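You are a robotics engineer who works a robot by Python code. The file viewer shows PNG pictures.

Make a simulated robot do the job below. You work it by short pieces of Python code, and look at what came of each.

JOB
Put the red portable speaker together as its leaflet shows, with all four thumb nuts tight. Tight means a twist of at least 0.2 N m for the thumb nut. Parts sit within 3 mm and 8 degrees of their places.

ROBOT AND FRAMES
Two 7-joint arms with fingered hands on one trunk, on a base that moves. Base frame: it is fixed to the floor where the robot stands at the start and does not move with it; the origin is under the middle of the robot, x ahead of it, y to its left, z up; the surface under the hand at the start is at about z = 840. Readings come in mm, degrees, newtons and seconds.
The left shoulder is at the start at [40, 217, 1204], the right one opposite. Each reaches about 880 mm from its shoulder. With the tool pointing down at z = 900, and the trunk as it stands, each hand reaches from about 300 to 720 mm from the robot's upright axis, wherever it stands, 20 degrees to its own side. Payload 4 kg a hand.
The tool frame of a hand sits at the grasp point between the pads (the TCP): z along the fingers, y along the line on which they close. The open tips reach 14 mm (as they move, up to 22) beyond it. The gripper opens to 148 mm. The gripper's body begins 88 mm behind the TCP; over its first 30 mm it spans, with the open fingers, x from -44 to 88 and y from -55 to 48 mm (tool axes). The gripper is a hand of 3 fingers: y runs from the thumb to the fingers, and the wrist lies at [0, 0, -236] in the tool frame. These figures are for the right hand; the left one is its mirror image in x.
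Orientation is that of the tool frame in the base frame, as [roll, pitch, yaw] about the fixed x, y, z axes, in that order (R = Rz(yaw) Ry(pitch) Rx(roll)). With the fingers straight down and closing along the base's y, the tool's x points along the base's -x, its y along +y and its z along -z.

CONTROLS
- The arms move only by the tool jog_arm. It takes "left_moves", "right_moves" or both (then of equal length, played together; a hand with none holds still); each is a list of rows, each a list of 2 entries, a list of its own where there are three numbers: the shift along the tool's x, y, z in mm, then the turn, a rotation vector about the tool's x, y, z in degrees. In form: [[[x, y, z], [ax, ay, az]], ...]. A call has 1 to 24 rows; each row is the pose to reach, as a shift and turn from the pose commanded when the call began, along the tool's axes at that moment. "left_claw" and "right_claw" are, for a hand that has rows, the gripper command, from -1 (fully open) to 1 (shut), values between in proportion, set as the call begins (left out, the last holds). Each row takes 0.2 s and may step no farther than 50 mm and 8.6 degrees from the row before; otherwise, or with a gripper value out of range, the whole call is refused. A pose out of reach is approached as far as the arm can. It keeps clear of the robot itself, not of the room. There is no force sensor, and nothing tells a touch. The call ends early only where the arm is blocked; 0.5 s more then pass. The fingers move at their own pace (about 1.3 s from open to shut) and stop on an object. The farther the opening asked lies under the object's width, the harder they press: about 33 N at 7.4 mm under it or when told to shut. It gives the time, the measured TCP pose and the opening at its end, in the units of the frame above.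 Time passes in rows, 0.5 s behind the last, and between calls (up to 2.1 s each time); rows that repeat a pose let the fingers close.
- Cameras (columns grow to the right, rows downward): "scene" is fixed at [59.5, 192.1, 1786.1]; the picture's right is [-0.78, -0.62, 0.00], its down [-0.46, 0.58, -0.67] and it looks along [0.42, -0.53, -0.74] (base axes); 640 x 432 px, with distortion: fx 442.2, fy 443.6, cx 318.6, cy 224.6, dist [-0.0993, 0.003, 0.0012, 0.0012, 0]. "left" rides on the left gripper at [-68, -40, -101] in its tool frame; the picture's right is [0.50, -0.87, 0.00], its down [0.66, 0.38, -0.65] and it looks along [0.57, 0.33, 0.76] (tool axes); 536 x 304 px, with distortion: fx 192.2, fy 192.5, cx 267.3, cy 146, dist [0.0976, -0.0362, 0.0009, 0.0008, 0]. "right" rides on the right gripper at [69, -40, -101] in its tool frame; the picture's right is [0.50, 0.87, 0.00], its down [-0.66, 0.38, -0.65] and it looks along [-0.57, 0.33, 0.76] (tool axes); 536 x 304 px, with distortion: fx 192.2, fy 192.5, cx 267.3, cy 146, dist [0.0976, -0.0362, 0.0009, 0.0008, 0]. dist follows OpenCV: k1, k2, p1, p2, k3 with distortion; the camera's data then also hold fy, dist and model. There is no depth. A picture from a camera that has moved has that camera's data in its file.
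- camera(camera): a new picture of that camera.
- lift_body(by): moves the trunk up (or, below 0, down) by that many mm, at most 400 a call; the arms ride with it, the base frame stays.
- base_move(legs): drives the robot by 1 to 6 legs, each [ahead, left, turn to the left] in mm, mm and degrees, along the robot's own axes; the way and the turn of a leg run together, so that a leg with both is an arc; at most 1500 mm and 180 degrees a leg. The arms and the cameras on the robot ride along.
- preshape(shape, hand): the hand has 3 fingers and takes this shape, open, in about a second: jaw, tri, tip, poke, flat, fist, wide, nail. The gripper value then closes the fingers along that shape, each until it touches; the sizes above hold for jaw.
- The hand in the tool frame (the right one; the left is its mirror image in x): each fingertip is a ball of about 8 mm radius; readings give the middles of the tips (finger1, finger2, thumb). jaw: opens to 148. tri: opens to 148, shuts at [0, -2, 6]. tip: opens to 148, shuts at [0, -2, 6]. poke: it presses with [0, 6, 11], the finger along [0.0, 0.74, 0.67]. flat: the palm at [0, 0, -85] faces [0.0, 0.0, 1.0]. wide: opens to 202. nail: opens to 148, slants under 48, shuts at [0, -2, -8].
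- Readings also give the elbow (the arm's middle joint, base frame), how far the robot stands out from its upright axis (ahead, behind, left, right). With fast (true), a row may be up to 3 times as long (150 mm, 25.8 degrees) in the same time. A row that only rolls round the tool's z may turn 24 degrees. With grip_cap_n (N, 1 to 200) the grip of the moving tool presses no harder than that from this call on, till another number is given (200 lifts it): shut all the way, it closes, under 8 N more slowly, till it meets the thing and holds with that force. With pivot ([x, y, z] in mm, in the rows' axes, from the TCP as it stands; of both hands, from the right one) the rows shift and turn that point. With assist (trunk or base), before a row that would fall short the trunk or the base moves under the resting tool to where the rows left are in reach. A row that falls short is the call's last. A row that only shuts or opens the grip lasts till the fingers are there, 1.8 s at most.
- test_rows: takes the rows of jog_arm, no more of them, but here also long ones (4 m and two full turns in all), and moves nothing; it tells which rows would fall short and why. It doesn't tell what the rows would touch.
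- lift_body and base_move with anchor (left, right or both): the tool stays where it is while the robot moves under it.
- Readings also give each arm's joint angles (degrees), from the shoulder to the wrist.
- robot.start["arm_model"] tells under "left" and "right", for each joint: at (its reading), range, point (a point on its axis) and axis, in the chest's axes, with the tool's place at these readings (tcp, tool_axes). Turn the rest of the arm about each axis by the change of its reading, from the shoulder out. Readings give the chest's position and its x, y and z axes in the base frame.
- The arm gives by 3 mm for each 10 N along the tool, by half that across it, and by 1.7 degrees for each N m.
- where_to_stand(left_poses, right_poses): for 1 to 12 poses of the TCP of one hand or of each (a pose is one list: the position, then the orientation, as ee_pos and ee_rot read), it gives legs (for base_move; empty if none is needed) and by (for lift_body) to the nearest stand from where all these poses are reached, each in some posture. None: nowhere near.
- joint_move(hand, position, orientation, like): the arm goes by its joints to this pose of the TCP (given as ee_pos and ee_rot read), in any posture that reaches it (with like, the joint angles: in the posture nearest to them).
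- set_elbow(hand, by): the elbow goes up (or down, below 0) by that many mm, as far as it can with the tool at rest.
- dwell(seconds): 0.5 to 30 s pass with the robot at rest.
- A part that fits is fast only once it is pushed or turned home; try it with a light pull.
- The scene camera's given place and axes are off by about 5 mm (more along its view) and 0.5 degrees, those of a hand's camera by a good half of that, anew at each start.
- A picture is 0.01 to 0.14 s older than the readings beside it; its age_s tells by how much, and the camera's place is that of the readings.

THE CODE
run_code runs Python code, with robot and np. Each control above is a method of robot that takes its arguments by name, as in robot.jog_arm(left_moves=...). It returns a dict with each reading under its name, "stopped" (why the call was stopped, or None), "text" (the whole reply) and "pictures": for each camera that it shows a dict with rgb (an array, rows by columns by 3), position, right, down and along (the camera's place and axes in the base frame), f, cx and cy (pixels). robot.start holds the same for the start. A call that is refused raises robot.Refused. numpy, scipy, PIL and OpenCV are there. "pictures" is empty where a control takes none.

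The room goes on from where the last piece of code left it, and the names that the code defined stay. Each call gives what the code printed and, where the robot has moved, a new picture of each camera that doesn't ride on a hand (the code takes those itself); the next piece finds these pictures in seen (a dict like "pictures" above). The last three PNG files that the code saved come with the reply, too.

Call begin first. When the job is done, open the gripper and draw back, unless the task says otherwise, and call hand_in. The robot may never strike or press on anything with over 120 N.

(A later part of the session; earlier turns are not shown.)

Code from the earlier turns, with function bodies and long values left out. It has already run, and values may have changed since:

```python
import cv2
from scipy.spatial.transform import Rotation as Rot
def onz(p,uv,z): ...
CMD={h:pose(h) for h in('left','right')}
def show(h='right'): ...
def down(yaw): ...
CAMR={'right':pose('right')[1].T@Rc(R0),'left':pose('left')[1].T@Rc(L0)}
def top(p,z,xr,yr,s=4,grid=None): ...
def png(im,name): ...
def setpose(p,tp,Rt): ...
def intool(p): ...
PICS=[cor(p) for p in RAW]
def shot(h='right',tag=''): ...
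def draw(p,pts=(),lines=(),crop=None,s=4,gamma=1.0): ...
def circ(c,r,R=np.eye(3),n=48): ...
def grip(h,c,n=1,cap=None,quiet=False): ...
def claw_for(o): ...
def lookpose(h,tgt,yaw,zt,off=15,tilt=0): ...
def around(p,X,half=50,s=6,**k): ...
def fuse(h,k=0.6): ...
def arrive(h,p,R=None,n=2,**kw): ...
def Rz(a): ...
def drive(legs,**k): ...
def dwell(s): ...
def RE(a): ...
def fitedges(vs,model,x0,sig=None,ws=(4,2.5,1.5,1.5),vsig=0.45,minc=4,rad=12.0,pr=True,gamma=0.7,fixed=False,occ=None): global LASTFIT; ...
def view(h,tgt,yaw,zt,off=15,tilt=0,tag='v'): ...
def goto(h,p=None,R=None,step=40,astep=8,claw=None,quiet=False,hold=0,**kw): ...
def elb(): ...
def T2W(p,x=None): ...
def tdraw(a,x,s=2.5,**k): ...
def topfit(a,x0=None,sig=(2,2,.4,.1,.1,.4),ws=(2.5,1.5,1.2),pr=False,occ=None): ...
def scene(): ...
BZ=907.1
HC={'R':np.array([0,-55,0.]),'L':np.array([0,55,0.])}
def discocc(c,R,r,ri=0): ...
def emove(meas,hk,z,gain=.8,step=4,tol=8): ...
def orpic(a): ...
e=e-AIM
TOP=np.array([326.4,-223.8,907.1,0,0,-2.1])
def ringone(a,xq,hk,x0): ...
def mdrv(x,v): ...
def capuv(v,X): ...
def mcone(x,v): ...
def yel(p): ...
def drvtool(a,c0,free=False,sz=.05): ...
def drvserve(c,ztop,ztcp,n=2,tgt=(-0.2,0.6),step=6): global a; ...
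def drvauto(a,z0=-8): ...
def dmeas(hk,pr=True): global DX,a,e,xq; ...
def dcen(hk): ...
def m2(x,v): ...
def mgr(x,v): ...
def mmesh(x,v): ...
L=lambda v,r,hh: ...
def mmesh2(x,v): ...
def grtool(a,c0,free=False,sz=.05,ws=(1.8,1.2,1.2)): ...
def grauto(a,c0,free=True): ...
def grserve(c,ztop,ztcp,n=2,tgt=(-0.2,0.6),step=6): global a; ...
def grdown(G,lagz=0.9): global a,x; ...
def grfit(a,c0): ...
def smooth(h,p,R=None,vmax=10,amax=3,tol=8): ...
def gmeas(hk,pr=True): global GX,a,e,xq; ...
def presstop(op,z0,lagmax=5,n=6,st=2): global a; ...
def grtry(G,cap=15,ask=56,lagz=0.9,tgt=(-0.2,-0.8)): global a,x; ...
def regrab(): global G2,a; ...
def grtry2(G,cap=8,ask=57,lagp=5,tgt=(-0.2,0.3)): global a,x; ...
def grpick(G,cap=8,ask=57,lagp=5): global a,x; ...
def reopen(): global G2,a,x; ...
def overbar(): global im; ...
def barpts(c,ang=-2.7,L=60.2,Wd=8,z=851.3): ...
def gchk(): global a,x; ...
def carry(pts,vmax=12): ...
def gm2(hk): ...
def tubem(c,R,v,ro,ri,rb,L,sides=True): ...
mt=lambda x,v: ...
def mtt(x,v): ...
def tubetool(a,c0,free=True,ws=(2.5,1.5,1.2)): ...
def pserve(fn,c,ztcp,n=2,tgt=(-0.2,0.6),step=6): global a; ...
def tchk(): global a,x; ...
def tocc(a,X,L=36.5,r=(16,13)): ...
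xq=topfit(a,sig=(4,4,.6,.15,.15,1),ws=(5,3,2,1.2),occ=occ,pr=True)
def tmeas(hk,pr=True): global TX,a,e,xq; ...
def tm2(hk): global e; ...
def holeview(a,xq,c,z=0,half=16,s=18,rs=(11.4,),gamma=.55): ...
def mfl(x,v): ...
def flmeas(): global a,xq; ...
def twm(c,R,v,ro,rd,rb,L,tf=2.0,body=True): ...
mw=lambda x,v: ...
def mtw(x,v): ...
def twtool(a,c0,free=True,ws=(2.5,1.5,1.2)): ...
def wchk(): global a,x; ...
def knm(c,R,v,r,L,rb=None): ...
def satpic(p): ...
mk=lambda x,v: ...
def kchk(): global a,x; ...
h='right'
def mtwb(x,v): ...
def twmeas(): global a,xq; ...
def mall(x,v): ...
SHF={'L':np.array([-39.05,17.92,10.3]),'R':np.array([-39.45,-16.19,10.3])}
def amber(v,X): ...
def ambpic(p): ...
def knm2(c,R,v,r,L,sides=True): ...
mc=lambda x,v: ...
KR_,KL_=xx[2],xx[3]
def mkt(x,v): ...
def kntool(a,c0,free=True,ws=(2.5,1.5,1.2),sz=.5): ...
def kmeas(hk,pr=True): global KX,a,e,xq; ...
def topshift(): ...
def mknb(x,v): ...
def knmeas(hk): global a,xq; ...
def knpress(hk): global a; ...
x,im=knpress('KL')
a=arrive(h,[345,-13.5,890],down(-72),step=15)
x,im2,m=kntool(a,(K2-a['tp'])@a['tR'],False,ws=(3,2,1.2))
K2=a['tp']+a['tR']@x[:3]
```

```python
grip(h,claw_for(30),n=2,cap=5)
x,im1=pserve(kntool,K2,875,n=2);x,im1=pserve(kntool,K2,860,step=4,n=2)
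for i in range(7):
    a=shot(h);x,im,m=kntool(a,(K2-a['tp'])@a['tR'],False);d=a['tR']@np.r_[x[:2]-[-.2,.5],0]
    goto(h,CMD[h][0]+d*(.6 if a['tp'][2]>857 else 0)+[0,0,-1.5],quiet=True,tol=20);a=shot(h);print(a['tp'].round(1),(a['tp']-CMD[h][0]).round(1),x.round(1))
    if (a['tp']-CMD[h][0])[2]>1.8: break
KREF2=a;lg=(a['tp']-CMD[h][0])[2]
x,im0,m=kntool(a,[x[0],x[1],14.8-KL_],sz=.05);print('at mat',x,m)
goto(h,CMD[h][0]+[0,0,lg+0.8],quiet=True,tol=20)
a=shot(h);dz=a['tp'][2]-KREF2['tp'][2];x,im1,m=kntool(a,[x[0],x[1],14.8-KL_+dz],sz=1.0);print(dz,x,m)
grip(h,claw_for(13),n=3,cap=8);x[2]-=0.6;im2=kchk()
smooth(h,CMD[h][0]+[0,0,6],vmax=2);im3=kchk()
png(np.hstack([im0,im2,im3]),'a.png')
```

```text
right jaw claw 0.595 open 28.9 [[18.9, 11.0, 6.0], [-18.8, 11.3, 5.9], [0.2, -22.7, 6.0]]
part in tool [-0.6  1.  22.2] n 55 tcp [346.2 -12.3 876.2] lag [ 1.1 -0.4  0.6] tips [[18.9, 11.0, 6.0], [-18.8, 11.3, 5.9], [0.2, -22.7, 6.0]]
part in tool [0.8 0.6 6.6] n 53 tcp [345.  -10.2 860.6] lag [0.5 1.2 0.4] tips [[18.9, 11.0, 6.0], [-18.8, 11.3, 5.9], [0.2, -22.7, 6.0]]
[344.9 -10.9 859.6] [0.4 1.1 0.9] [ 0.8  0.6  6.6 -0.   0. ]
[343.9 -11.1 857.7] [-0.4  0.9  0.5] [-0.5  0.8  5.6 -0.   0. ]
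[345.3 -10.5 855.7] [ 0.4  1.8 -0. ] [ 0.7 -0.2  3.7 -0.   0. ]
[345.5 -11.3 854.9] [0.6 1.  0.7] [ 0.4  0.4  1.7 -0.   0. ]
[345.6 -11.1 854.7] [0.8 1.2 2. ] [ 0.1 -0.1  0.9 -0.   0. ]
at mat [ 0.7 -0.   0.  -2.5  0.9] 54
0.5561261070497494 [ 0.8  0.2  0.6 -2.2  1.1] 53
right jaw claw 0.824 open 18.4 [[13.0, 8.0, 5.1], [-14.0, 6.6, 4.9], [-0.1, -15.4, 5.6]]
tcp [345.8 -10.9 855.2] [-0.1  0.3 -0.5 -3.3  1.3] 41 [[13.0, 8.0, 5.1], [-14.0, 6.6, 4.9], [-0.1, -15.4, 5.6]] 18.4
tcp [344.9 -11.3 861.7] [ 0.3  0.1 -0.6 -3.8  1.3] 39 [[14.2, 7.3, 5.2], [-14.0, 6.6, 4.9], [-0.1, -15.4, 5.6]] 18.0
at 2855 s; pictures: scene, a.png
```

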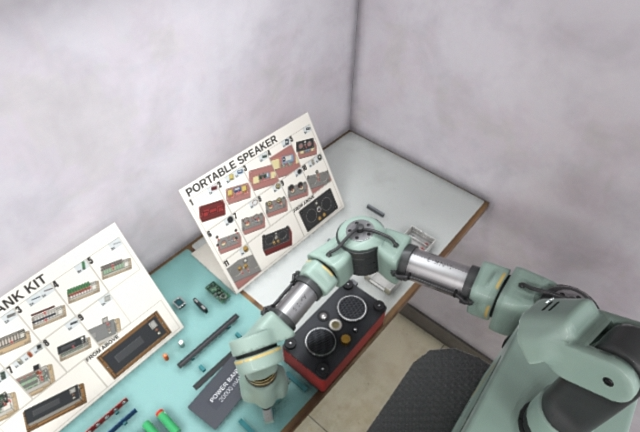

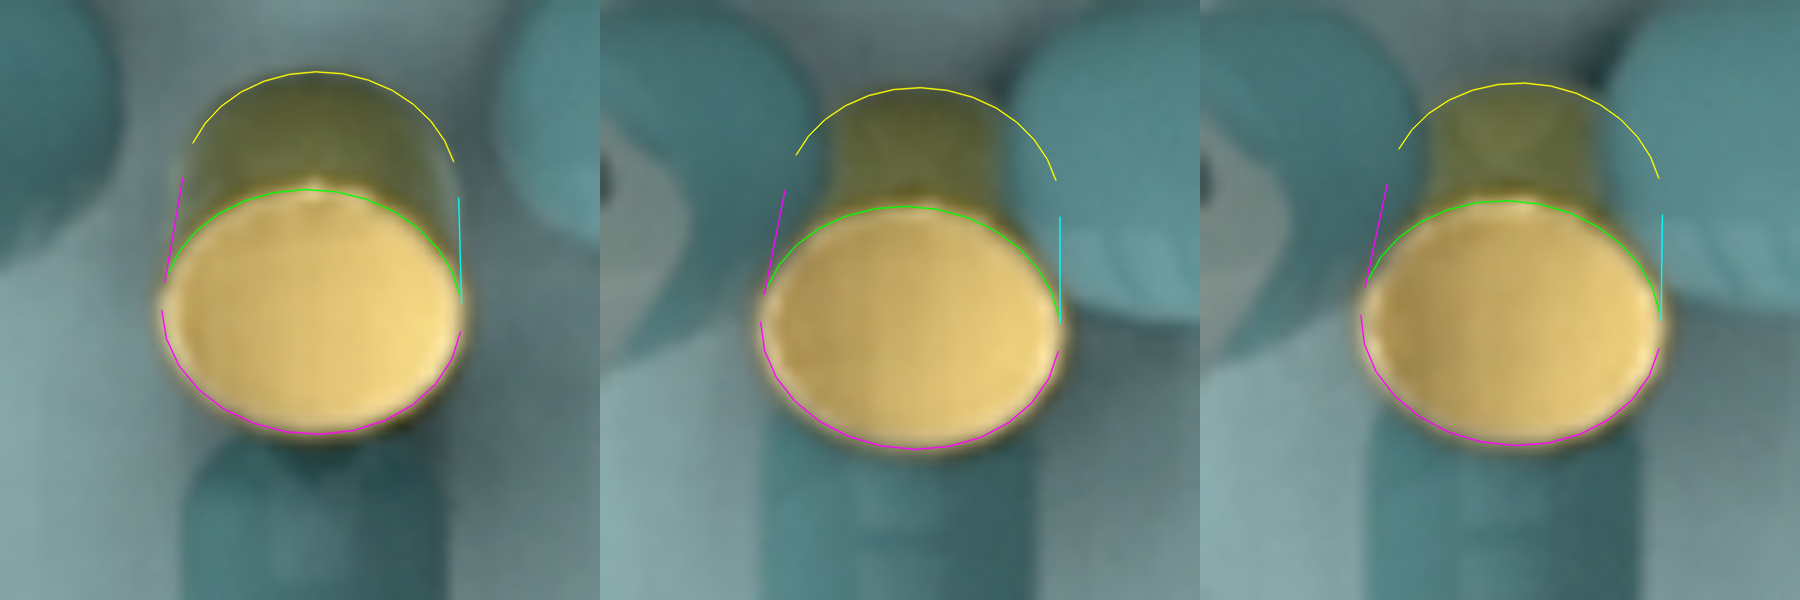

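```python
KZ=0.0
smooth(h,[345,-12,965],vmax=12);kchk()
W=T2W(SHF['R'],TOP)
smooth(h,[335,-215,965],down(-72),vmax=15);kchk();smooth(h,[W[0],W[1],960],down(-72),vmax=10);fuse(h,.8);kchk()
EXTRA=[circ([0,55.,9.7],30.88,n=36),circ([0,-55.,9.7],30.88,n=36),circ([2.9,0,3.6],8.68,n=16),circ(SHF['R'],2.93,n=12),circ([-39.0,17.9,15.2],KR_,n=20)]
def kntool(a,c0,free=True,ws=(2.5,1.5,1.2),sz=.5):
    pt=intool(a);c0=np.r_[c0,0,0][:5]
    x,_=fitedges([pt],mkt,np.r_[c0[:3],c0[3:]*.3],sig=(3,3,*((sz,.7,.7) if free else (.05,.05,.05))),ws=ws,rad=7.5,pr=False,minc=3)
    return x,draw(pt,lines=mkt(x,pt),crop=(238,100,298,160),s=10,gamma=.7),LASTFIT['n']
KX=x.copy();kmeas('KR');im1=emove(kmeas,'KR',22,step=6);b=tdraw(a,xq,s=2)
emove(kmeas,'KR',10);emove(kmeas,'KR',4.5);im=emove(kmeas,'KR',2,gain=.7)
for i in range(4):
    if np.abs(e[:2]).max()<0.35: break
    im=emove(kmeas,'KR',1.5,gain=.6)
png(np.hstack([im1,im]),'a.png');png(b,'b.png')
```

```text
tcp [345.8 -10.4 965.9] [ 0.5  0.  -0.8 -3.1  0.7] 39 [[14.2, 7.3, 5.2], [-14.0, 6.6, 4.9], [-0.1, -15.4, 5.6]] 18.0
tcp [ 335.  -215.6  966.1] [ 0.   0.2 -0.6  0.3  1.4] 41 [[14.2, 7.3, 5.2], [-14.0, 6.6, 4.9], [-0.1, -15.4, 5.6]] 18.7
tcp [ 287.1 -239.4  959.3] [ 0.3  0.3 -1.  -3.5  0.6] 41 [[14.2, 7.3, 5.2], [-14.0, 6.6, 4.9], [-0.1, -15.4, 5.6]] 19.2
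bottom - shaft top [-0.48 -0.5  27.13] zvis 27.9 lean [1.5 0.2] | in tool [-0.3  0.6 -0.  -1.5 -0.2] 41 lag [ 0.1 -0.2 -0.1] box d [ 0.2 -0.3 -0.7 -0. ] n 105 19.2
bottom - shaft top [-0.16  0.21 22.94] zvis 23.3 lean [ 1.5 -0.1] | in tool [-0.4  0.7 -0.  -1.3 -0.5] 40 lag [0.2 0.6 0.8] box d [ 0.2  0.2 -0.3 -0.1] n 109 19.2
bottom - shaft top [0.08 0.67 9.91] zvis 9.6 lean [0.6 0.5] | in tool [-0.5  0.9  0.  -0.7  0.5] 40 lag [1.1 0.9 0.7] box d [ 1.  -0.2  0.5 -0.1] n 99 18.9
bottom - shaft top [ 0.18 -0.64  4.64] zvis 4.9 lean [-0.3  0.6] | in tool [-0.5  0.8 -0.   0.   0.8] 40 lag [-0.4  0.5  0.9] box d [-0.3  0.1 -0.1 -0.1] n 102 18.9
bottom - shaft top [-0.3   0.88  2.18] zvis 2.2 lean [0.4 0.2] | in tool [-0.4  0.8 -0.  -0.4  0.2] 41 lag [-0.1  1.4  1.1] box d [ 0.2 -0.   0.1 -0.1] n 107 18.9
bottom - shaft top [ 0.37 -0.21  0.94] zvis 0.7 lean [0.1 0.4] | in tool [-0.3  0.7 -0.  -0.2  0.5] 39 lag [0.9 0.6 0.5] box d [ 0.8 -0.4  0.4 -0.1] n 110 18.9
bottom - shaft top [ 0.17 -0.06  1.7 ] zvis 1.5 lean [0.4 0.3] | in tool [-0.3  0.8 -0.  -0.4  0.4] 41 lag [0.9 0.8 0.7] box d [ 0.7 -0.1  0.2 -0. ] n 107 18.9
at 2870 s; pictures: scene, a.png, b.png
```

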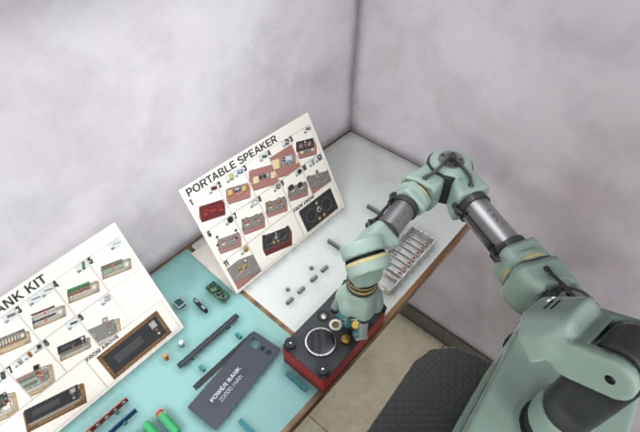

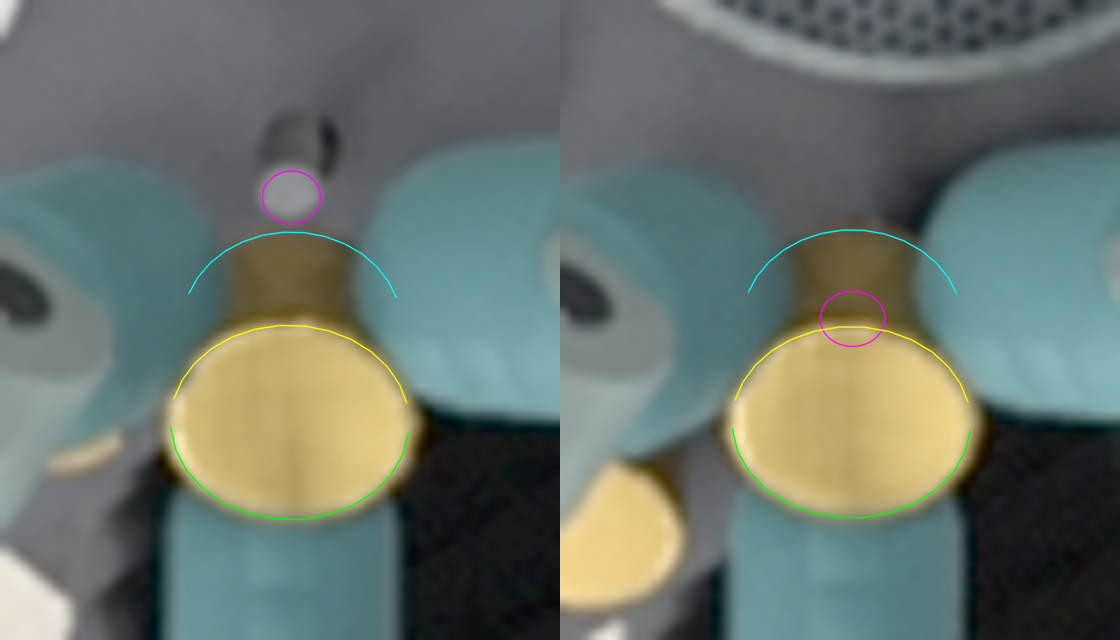

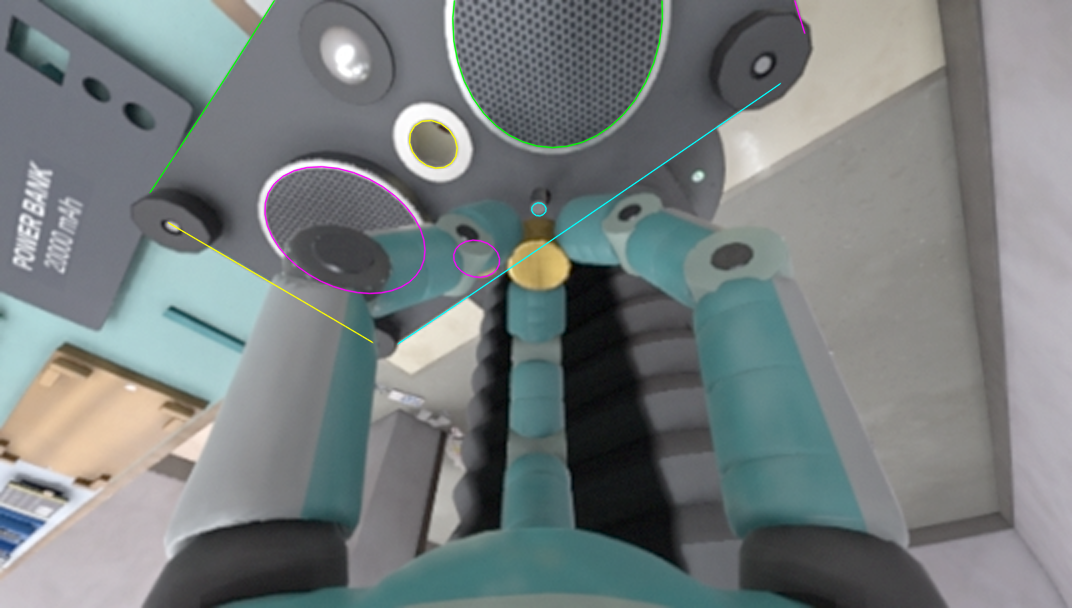

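```python
HC['KR']=SHF['R']+[0.23,-0.19,0];kmeas('KR')
K0=KX.copy();t0=topshift()[1]
for i in range(14):
    goto(h,CMD[h][0]+Rz(TOP[5])@np.r_[-.4*e[:2],-1.0],quiet=True,tol=20);im=kmeas('KR');ts=topshift();print('   top shift',(ts-[0,t0]).round(2))
    if ts[1]-t0<-2.0 or (a['tp']-CMD[h][0])[2]>2.6: print('resist');break
    if e[2]<-10.2: break
png(im,'a.png')
```

```text
bottom - shaft top [-0.06  0.03  1.71] zvis 1.6 lean [0.4 0.5] | in tool [-0.3  0.8 -0.  -0.5  0.6] 40 lag [0.9 0.8 0.7] box d [ 0.7 -0.1  0.2 -0. ] n 107 18.9
bottom - shaft top [-0.46 -0.22  0.83] zvis 0.6 lean [0.2 0.5] | in tool [-0.2  0.7 -0.  -0.4  0.6] 40 lag [-0.   0.3  0.8] box d [ 0.3 -0.5  0.3 -0.1] n 107 18.9
   top shift [-0.1  0. ]
bottom - shaft top [-0.22 -0.01 -0.6 ] zvis -0.5 lean [0.2 0.4] | in tool [-0.2  0.8 -0.  -0.2  0.5] 38 lag [0.9 0.8 0.4] box d [ 1.  -0.1 -0.1 -0.1] n 107 18.8
   top shift [ 0. -0.]
bottom - shaft top [-0.19  0.03 -0.7 ] zvis -0.6 lean [0.3 0.4] | in tool [-0.2  0.8 -0.  -0.4  0.4] 39 lag [0.8 0.8 1.3] box d [ 1.  -0.1 -0.1 -0.1] n 105 18.8
   top shift [0. 0.]
bottom - shaft top [-0.43  0.4  -2.25] zvis -2.2 lean [0.1 0.1] | in tool [-0.3  0.8 -0.  -0.1  0.2] 38 lag [-0.8  1.4  0.7] box d [-0.3  0.1  0.  -0.1] n 105 18.8
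   top shift [ 0.  -0.1]
bottom - shaft top [-0.67  0.45 -3.75] zvis -3.3 lean [0.1 0. ] | in tool [-0.2  0.9 -0.  -0.2  0.2] 38 lag [-0.4  1.   0.2] box d [ 0.5 -0.4 -0.3 -0.1] n 105 18.8
   top shift [ 0.1 -0. ]
bottom - shaft top [ 0.12  0.53 -4.79] zvis -4.3 lean [ 0.6 -0. ] | in tool [-0.3  0.9 -0.  -0.5 -0. ] 38 lag [-0.1  1.   0.2] box d [ 0.1 -0.6 -0.5 -0.1] n 109 18.8
   top shift [ 0.1 -0.2]
bottom - shaft top [ 0.15  0.57 -4.8 ] zvis -4.3 lean [ 0.5 -0.2] | in tool [-0.4  0.9 -0.  -0.4 -0.1] 39 lag [-0.   1.2  1.2] box d [ 0.1 -0.5 -0.5 -0.1] n 110 18.8
   top shift [ 0.1 -0.2]
bottom - shaft top [ 0.28  0.87 -5.89] zvis -5.3 lean [ 0.5 -0.4] | in tool [-0.4  0.9 -0.  -0.3 -0.4] 38 lag [1.1 1.5 1.1] box d [ 1.  -0.7 -0.5 -0.1] n 111 18.8
   top shift [ 0.1 -0.3]
bottom - shaft top [ 0.03  0.53 -6.77] zvis -6.5 lean [ 0.3 -0.1] | in tool [-0.3  0.9 -0.  -0.3  0. ] 39 lag [-0.2  2.9  1.2] box d [-0.1  0.6 -0.2 -0.1] n 111 18.7
   top shift [ 0.1 -0.2]
bottom - shaft top [-0.43  0.27 -7.98] zvis -7.5 lean [0.7 0.1] | in tool [-0.3  0.7 -0.  -0.7  0.1] 39 lag [-0.7  2.1  1. ] box d [-0.1 -0.2 -0.4 -0.2] n 115 18.5
   top shift [-0.2 -0.2]
bottom - shaft top [-0.24 -0.14 -8.53] zvis -9.3 lean [ 0.8 -0.2] | in tool [-0.4  0.7 -0.  -0.6 -0.2] 39 lag [-1.3  2.2  1.4] box d [-0.8  0.3  0.9 -0.1] n 111 18.5
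   top shift [-0.2 -0.4]
bottom - shaft top [-0.08 -0.08 -8.59] zvis -9.5 lean [ 0.7 -0.4] | in tool [-0.2  0.7 -0.  -0.4 -0.4] 32 lag [-1.4  2.2  2.4] box d [-0.9  0.3  1.  -0.1] n 109 17.9
   top shift [-0.1 -0.1]
bottom - shaft top [  0.02   0.23 -10.08] zvis -10.4 lean [ 0.5 -0.4] | in tool [-0.3  0.7 -0.  -0.3 -0.4] 33 lag [0.1 1.3 1.9] box d [ 0.6 -0.9  0.4 -0.1] n 111 17.9
   top shift [ 0.1 -0.1]
bottom - shaft top [ -0.94  -0.76 -12.34] zvis -11.7 lean [ 0.7 -0.6] | in tool [-0.6  1.8 -0.  -0.5 -0.6] 23 lag [-0.3  1.5  0.6] box d [ 0.1  0.2 -0.5 -0.1] n 114 16.0
   top shift [-0.3 -1.7]
at 2878 s; pictures: scene, a.png
```

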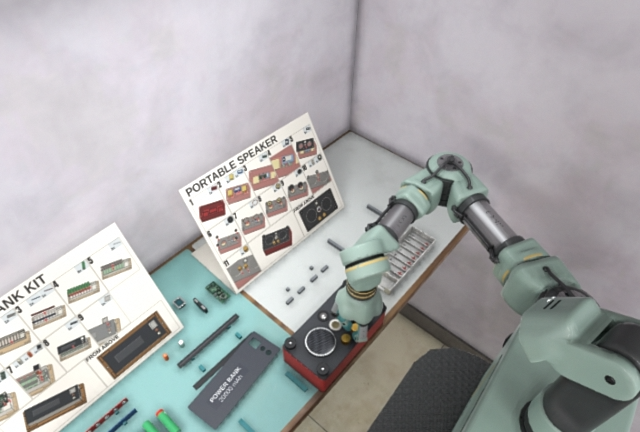

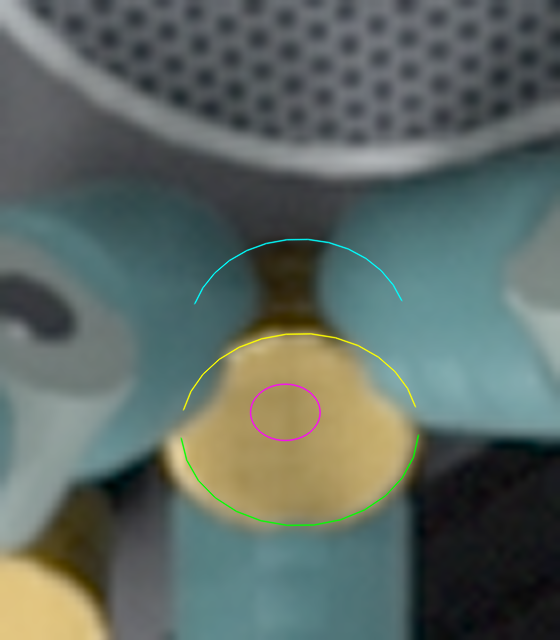

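```python
print(a['tips'].tolist())
goto(h,CMD[h][0]+[0,0,0.8],quiet=True,tol=20)
grip(h,claw_for(25),n=3,cap=8)
goto(h,CMD[h][0]+[0,0,23],step=4,quiet=True,tol=20)
grip(h,claw_for(40),n=2,cap=8)
EXTRA=EXTRA[:3]+EXTRA[4:]
x,im1=knmeas('KR')
if x[2]<18 and np.hypot(x[3],x[4])<6: x,im=knpress('KR')
png(np.hstack([im1,im]),'a.png');png(draw(a,s=2,gamma=.7),'b.png')
```

```text
[[10.8, 5.1, 3.8], [-10.8, 6.2, 4.1], [-0.7, -12.2, 3.9]]
right jaw claw 0.662 open 24.3 [[17.2, 9.8, 6.7], [-17.1, 9.6, 6.4], [0.5, -19.6, 6.0]]
right jaw claw 0.459 open 40.7 [[23.6, 13.8, 6.9], [-23.9, 13.2, 6.2], [0.1, -28.0, 5.7]]
fit [-38.56 -16.52  15.97   0.67   1.35] sd [0.23 0.19 0.51 0.69 0.64] n 51 med px 0.18
fit [-38.79 -16.41  15.61  -0.13   1.93] sd [0.23 0.19 0.53 0.6  0.6 ] n 52 med px 0.11
fit [-38.77 -16.43  15.69   0.03   1.95] sd [0.23 0.19 0.53 0.61 0.61] n 51 med px 0.08
tcp [ 288.6 -238.3   33.2] lag [0.6 0.6 0.5] [5.8 6.2 5.8]
tcp [ 288.1 -238.2   31.8] lag [0.  0.7 0.4] [5.8 6.2 5.8]
tcp [ 288.8 -238.4   31.4] lag [0.8 0.5 1.3] [5.8 6.2 5.8]
tcp [ 288.7 -238.3   31.1] lag [0.6 0.6 2.3] [5.8 6.2 5.8]
tcp [ 288.7 -237.9   30.9] lag [0.6 1.  3.4] [5.8 6.4 5.8]
right jaw claw 0.459 open 39.7 [[24.4, 14.0, 5.9], [-24.1, 13.3, 6.4], [-0.9, -27.5, 6.4]]
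fit [-38.61 -16.53  15.99   0.37   1.67] sd [0.23 0.19 0.54 0.66 0.64] n 50 med px 0.09
at 2892 s; pictures: scene, a.png, b.png
```

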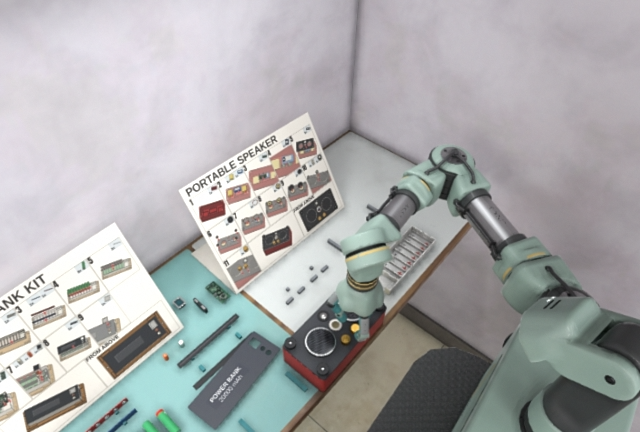

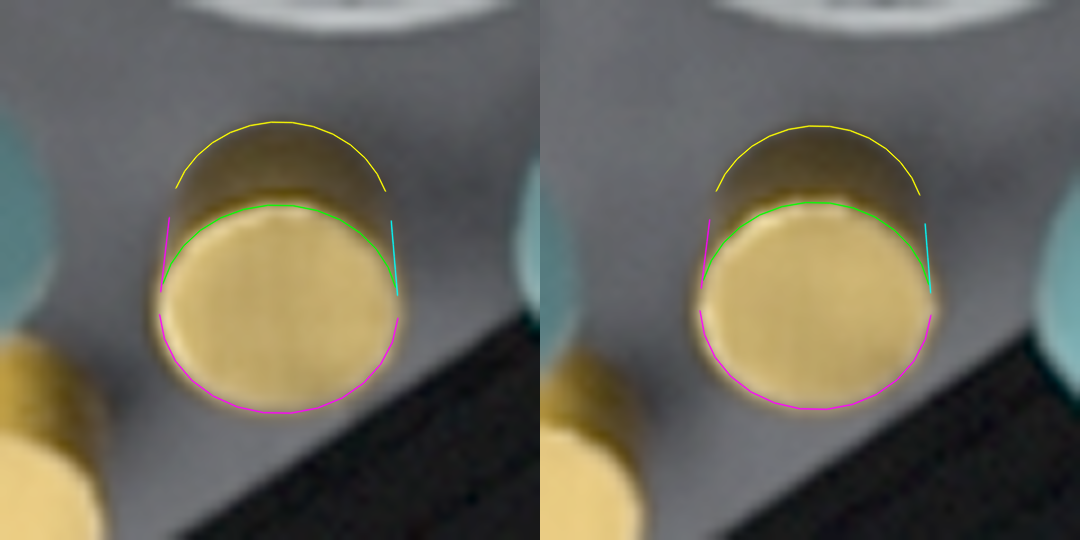

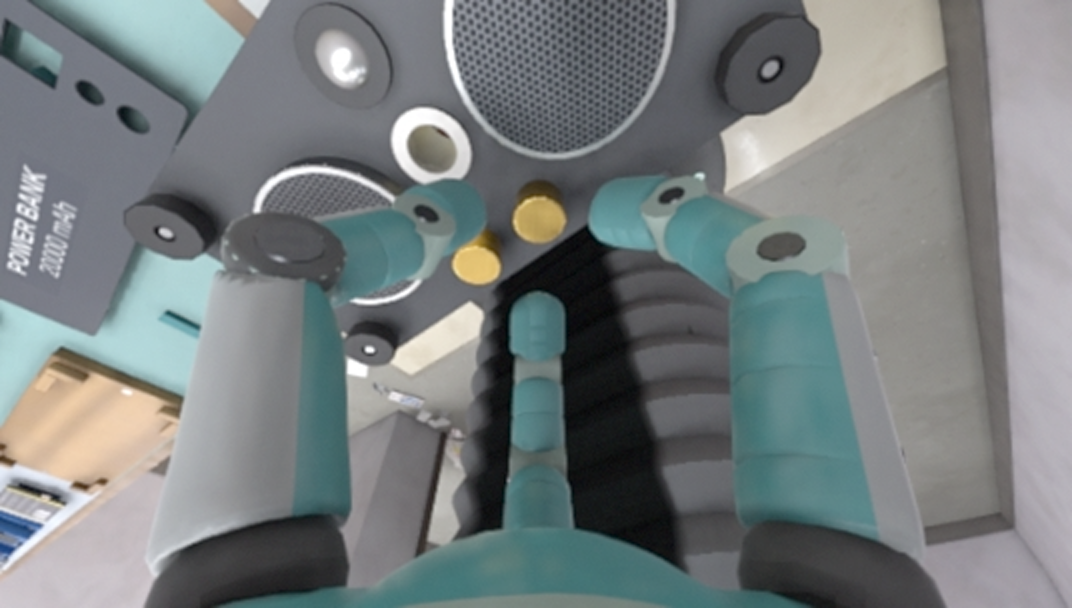

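```python
goto(h,np.r_[CMD[h][0][:2],985],quiet=True);grip(h,-1,n=3,cap=8)
C0=T2W([0,0,0],TOP);V=[]
for yw,off,z in ((-32,35,975),(-122,-25,975),(58,-25,975)):
    p,R=lookpose(h,C0,yw,990,off)
    if yw==58: goto(h,p,down(-32),quiet=True)
    goto(h,p,R,quiet=True);V.append(view(h,C0,yw,z,off,tag='final'));goto(h,np.r_[CMD[h][0][:2],990],quiet=True)
goto(h,[340,-240,1000],down(-32),quiet=True);goto(h,[400,-330,1010],down(-122),quiet=True)
goto(h,[470,-375,1010],down(-212),quiet=True)
R=down(-212)@Rot.from_rotvec(CAMR[h][:,0]*np.radians(0)).as_matrix()
a=shot(h,'leaf')
png(np.vstack([draw(v,s=1.6,gamma=.65) for v in V]),'a.png')
print([ (v['id'],v['tag']) for v in PICS if 'lea' in v['tag'] or 'lf' in v['tag']][:30])
s_=scene();s0=robot.start['pictures']['scene']
png(np.vstack([cv2.resize(np.asarray(q['rgb'])[100:432,0:520],None,fx=2,fy=2,interpolation=cv2.INTER_CUBIC) for q in (s0,s_)]),'b.png')
```

```text
right jaw claw -1 open 146.1 [[71.4, 41.1, 6.4], [-71.2, 40.7, 6.2], [0.0, -82.1, 6.2]]
1846 [ 366. -224. 1077.] [  99.   35.  -93.  128. -117.  106.    3.]
1847 [ 325. -325. 1076.] [  91.   38.  -84.  122. -125.  117.   77.]
1848 [ 331. -122. 1078.] [ 106.   29. -102.  119. -109.   96.  -89.]
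[(5, 'leaf'), (6, 'leaf'), (7, 'leaf'), (8, 'leaf'), (9, 'leaf'), (10, 'leaf'), (11, 'leaf'), (12, 'leaf'), (13, 'leaf'), (14, 'leaf'), (1849, 'leaf')]
at 2917 s; pictures: scene, a.png, b.png
```

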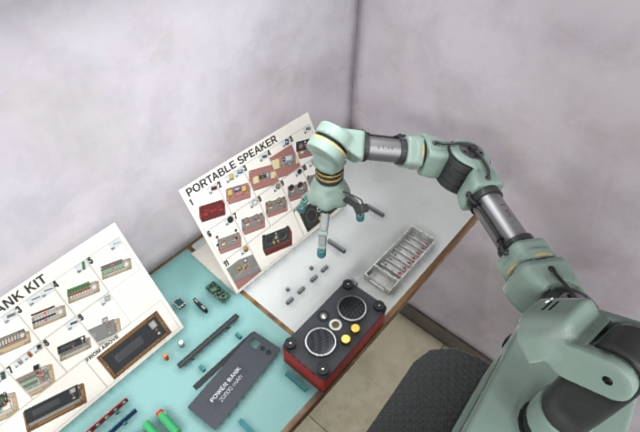

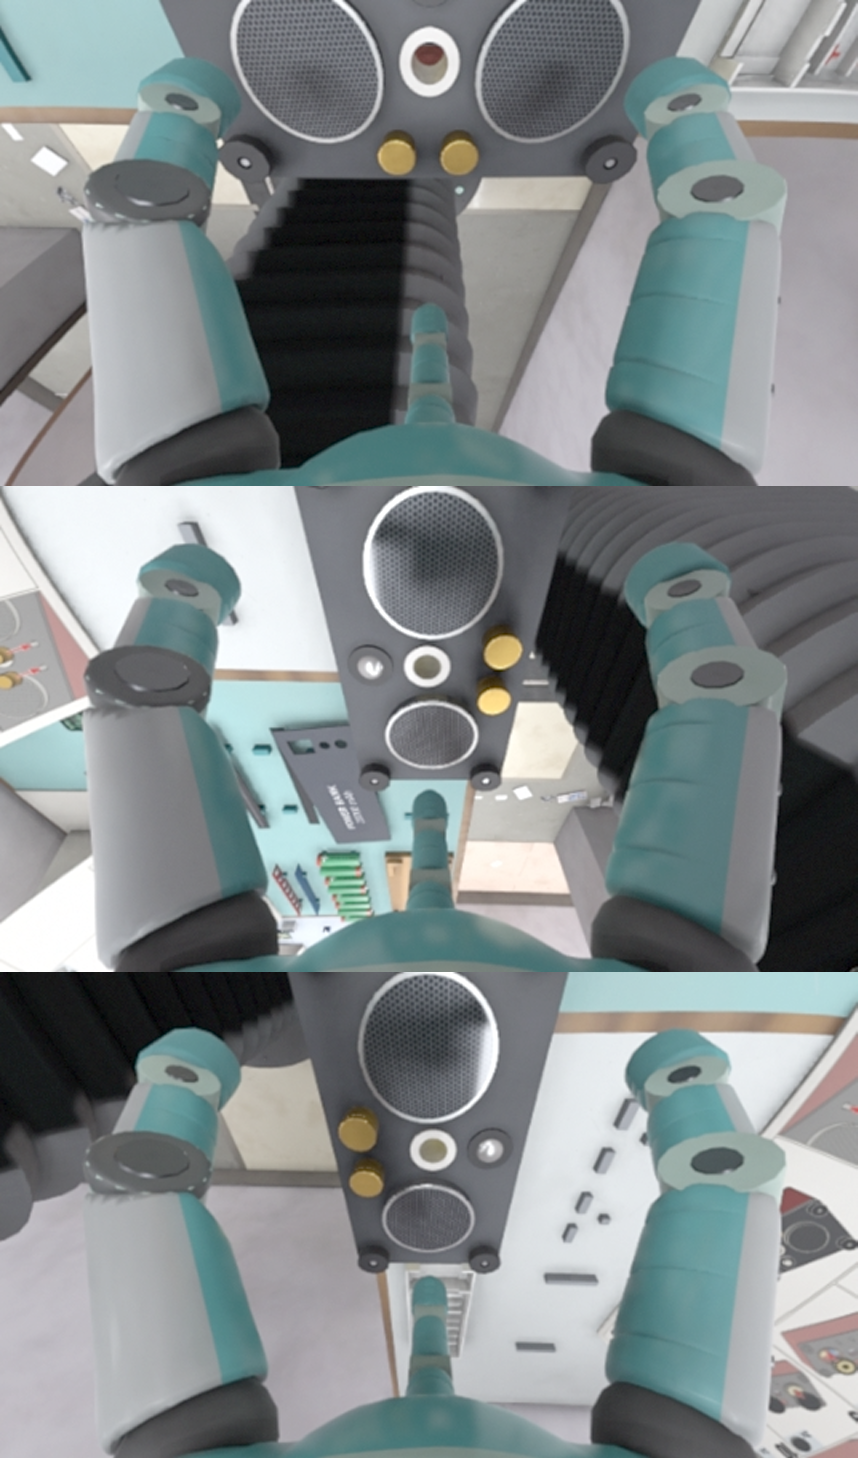

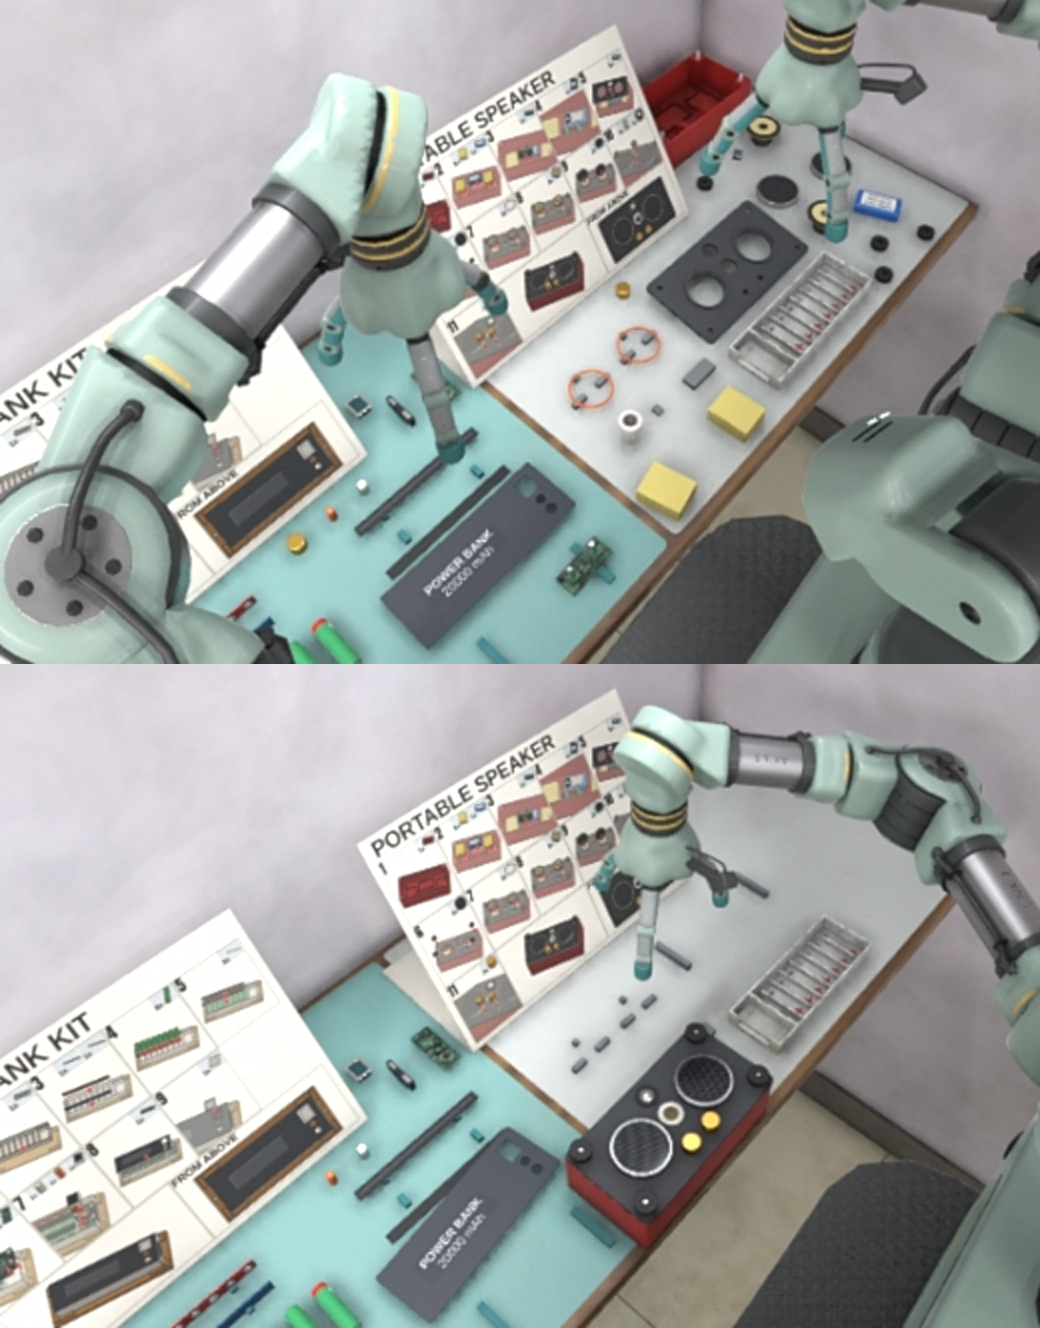

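```python
L=[v for v in PICS if v['h']=='left' and v['id']>1600 and 'tp' in v]
b0=[v for v in L if np.linalg.norm(v['tp']-[496,495.8,924.6])<3][0];b1=[v for v in L if np.linalg.norm(v['tp']-[496,497,950])<3][-1]
k0=[v for v in L if np.linalg.norm(v['tp']-[601.5,104.5,885])<3][0];k1=[v for v in L if np.linalg.norm(v['tp']-[596.6,105,905.7])<3][-1]
png(np.vstack([np.hstack([top(v,851,(420,580),(420,580),s=3,grid=20) for v in (b0,b1)]),np.hstack([top(v,845,(520,680),(20,180),s=3,grid=20) for v in (k0,k1)])]),'a.png')
goto(h,[380,-420,1060],down(-150),quiet=True);goto(h,[300,-520,1090],down(-122),quiet=True)
grip('left',-1,n=4,cap=30);grip('right',-1,n=2,cap=30)
drive([[-120,0,0]]);dwell(3);show('right');show('left');print(elb())
s_=scene();png(cv2.resize(np.asarray(s_['rgb'])[230:420,220:460],None,fx=5,fy=5,interpolation=cv2.INTER_CUBIC),'b.png')
```

```text
left jaw claw -1 open 147.2 [[-70.9, 41.3, 6.4], [70.3, 41.1, 5.9], [-0.6, -82.5, 4.9]]
right jaw claw -1 open 146.1 [[71.4, 41.1, 6.4], [-71.2, 40.7, 6.2], [0.0, -82.1, 6.2]]
base [-201.8, -103.6, 0.2] stands [460.0, 276.0, 642.0, 628.0] None []
t=2928.4 right pos [ 176.5 -519.5 1092.2] rot [-180.     0.  -122.4] open 146.1 q [ 123.   74. -100.  111. -125.  137.   20.] elb [ -48. -668. 1240.] stopped None
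t=2928.4 left pos [ 152.4  328.4 1036.5] rot [-180.    -0.2  -62.3] open 147.2 q [ 124.   81. -108.  117. -123.  126.   20.] elb [ -89.  466. 1212.] stopped None
205
at 2928 s; pictures: scene, a.png, b.png
```

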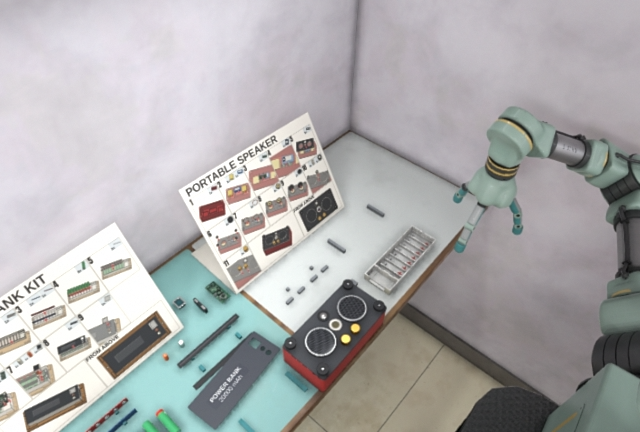

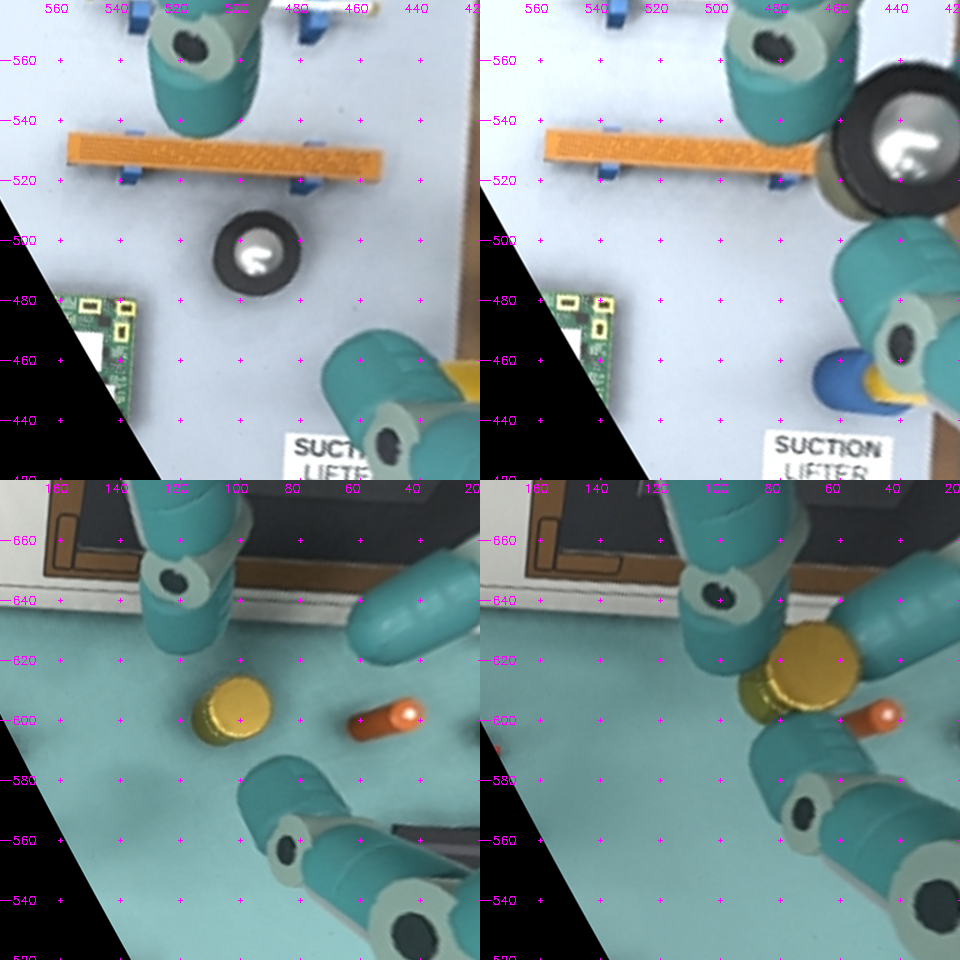

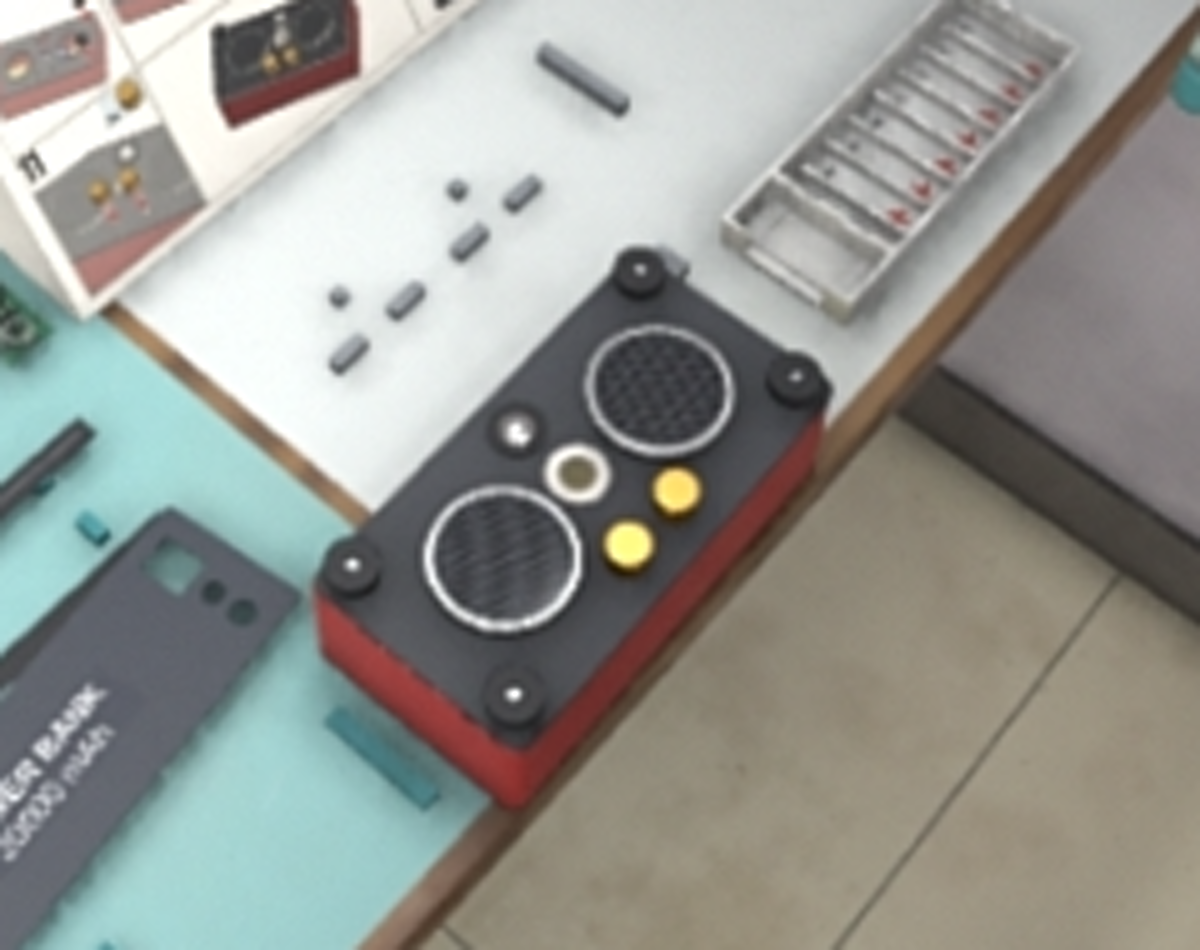

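Request:
hand_in()

```text
Handed in.
```

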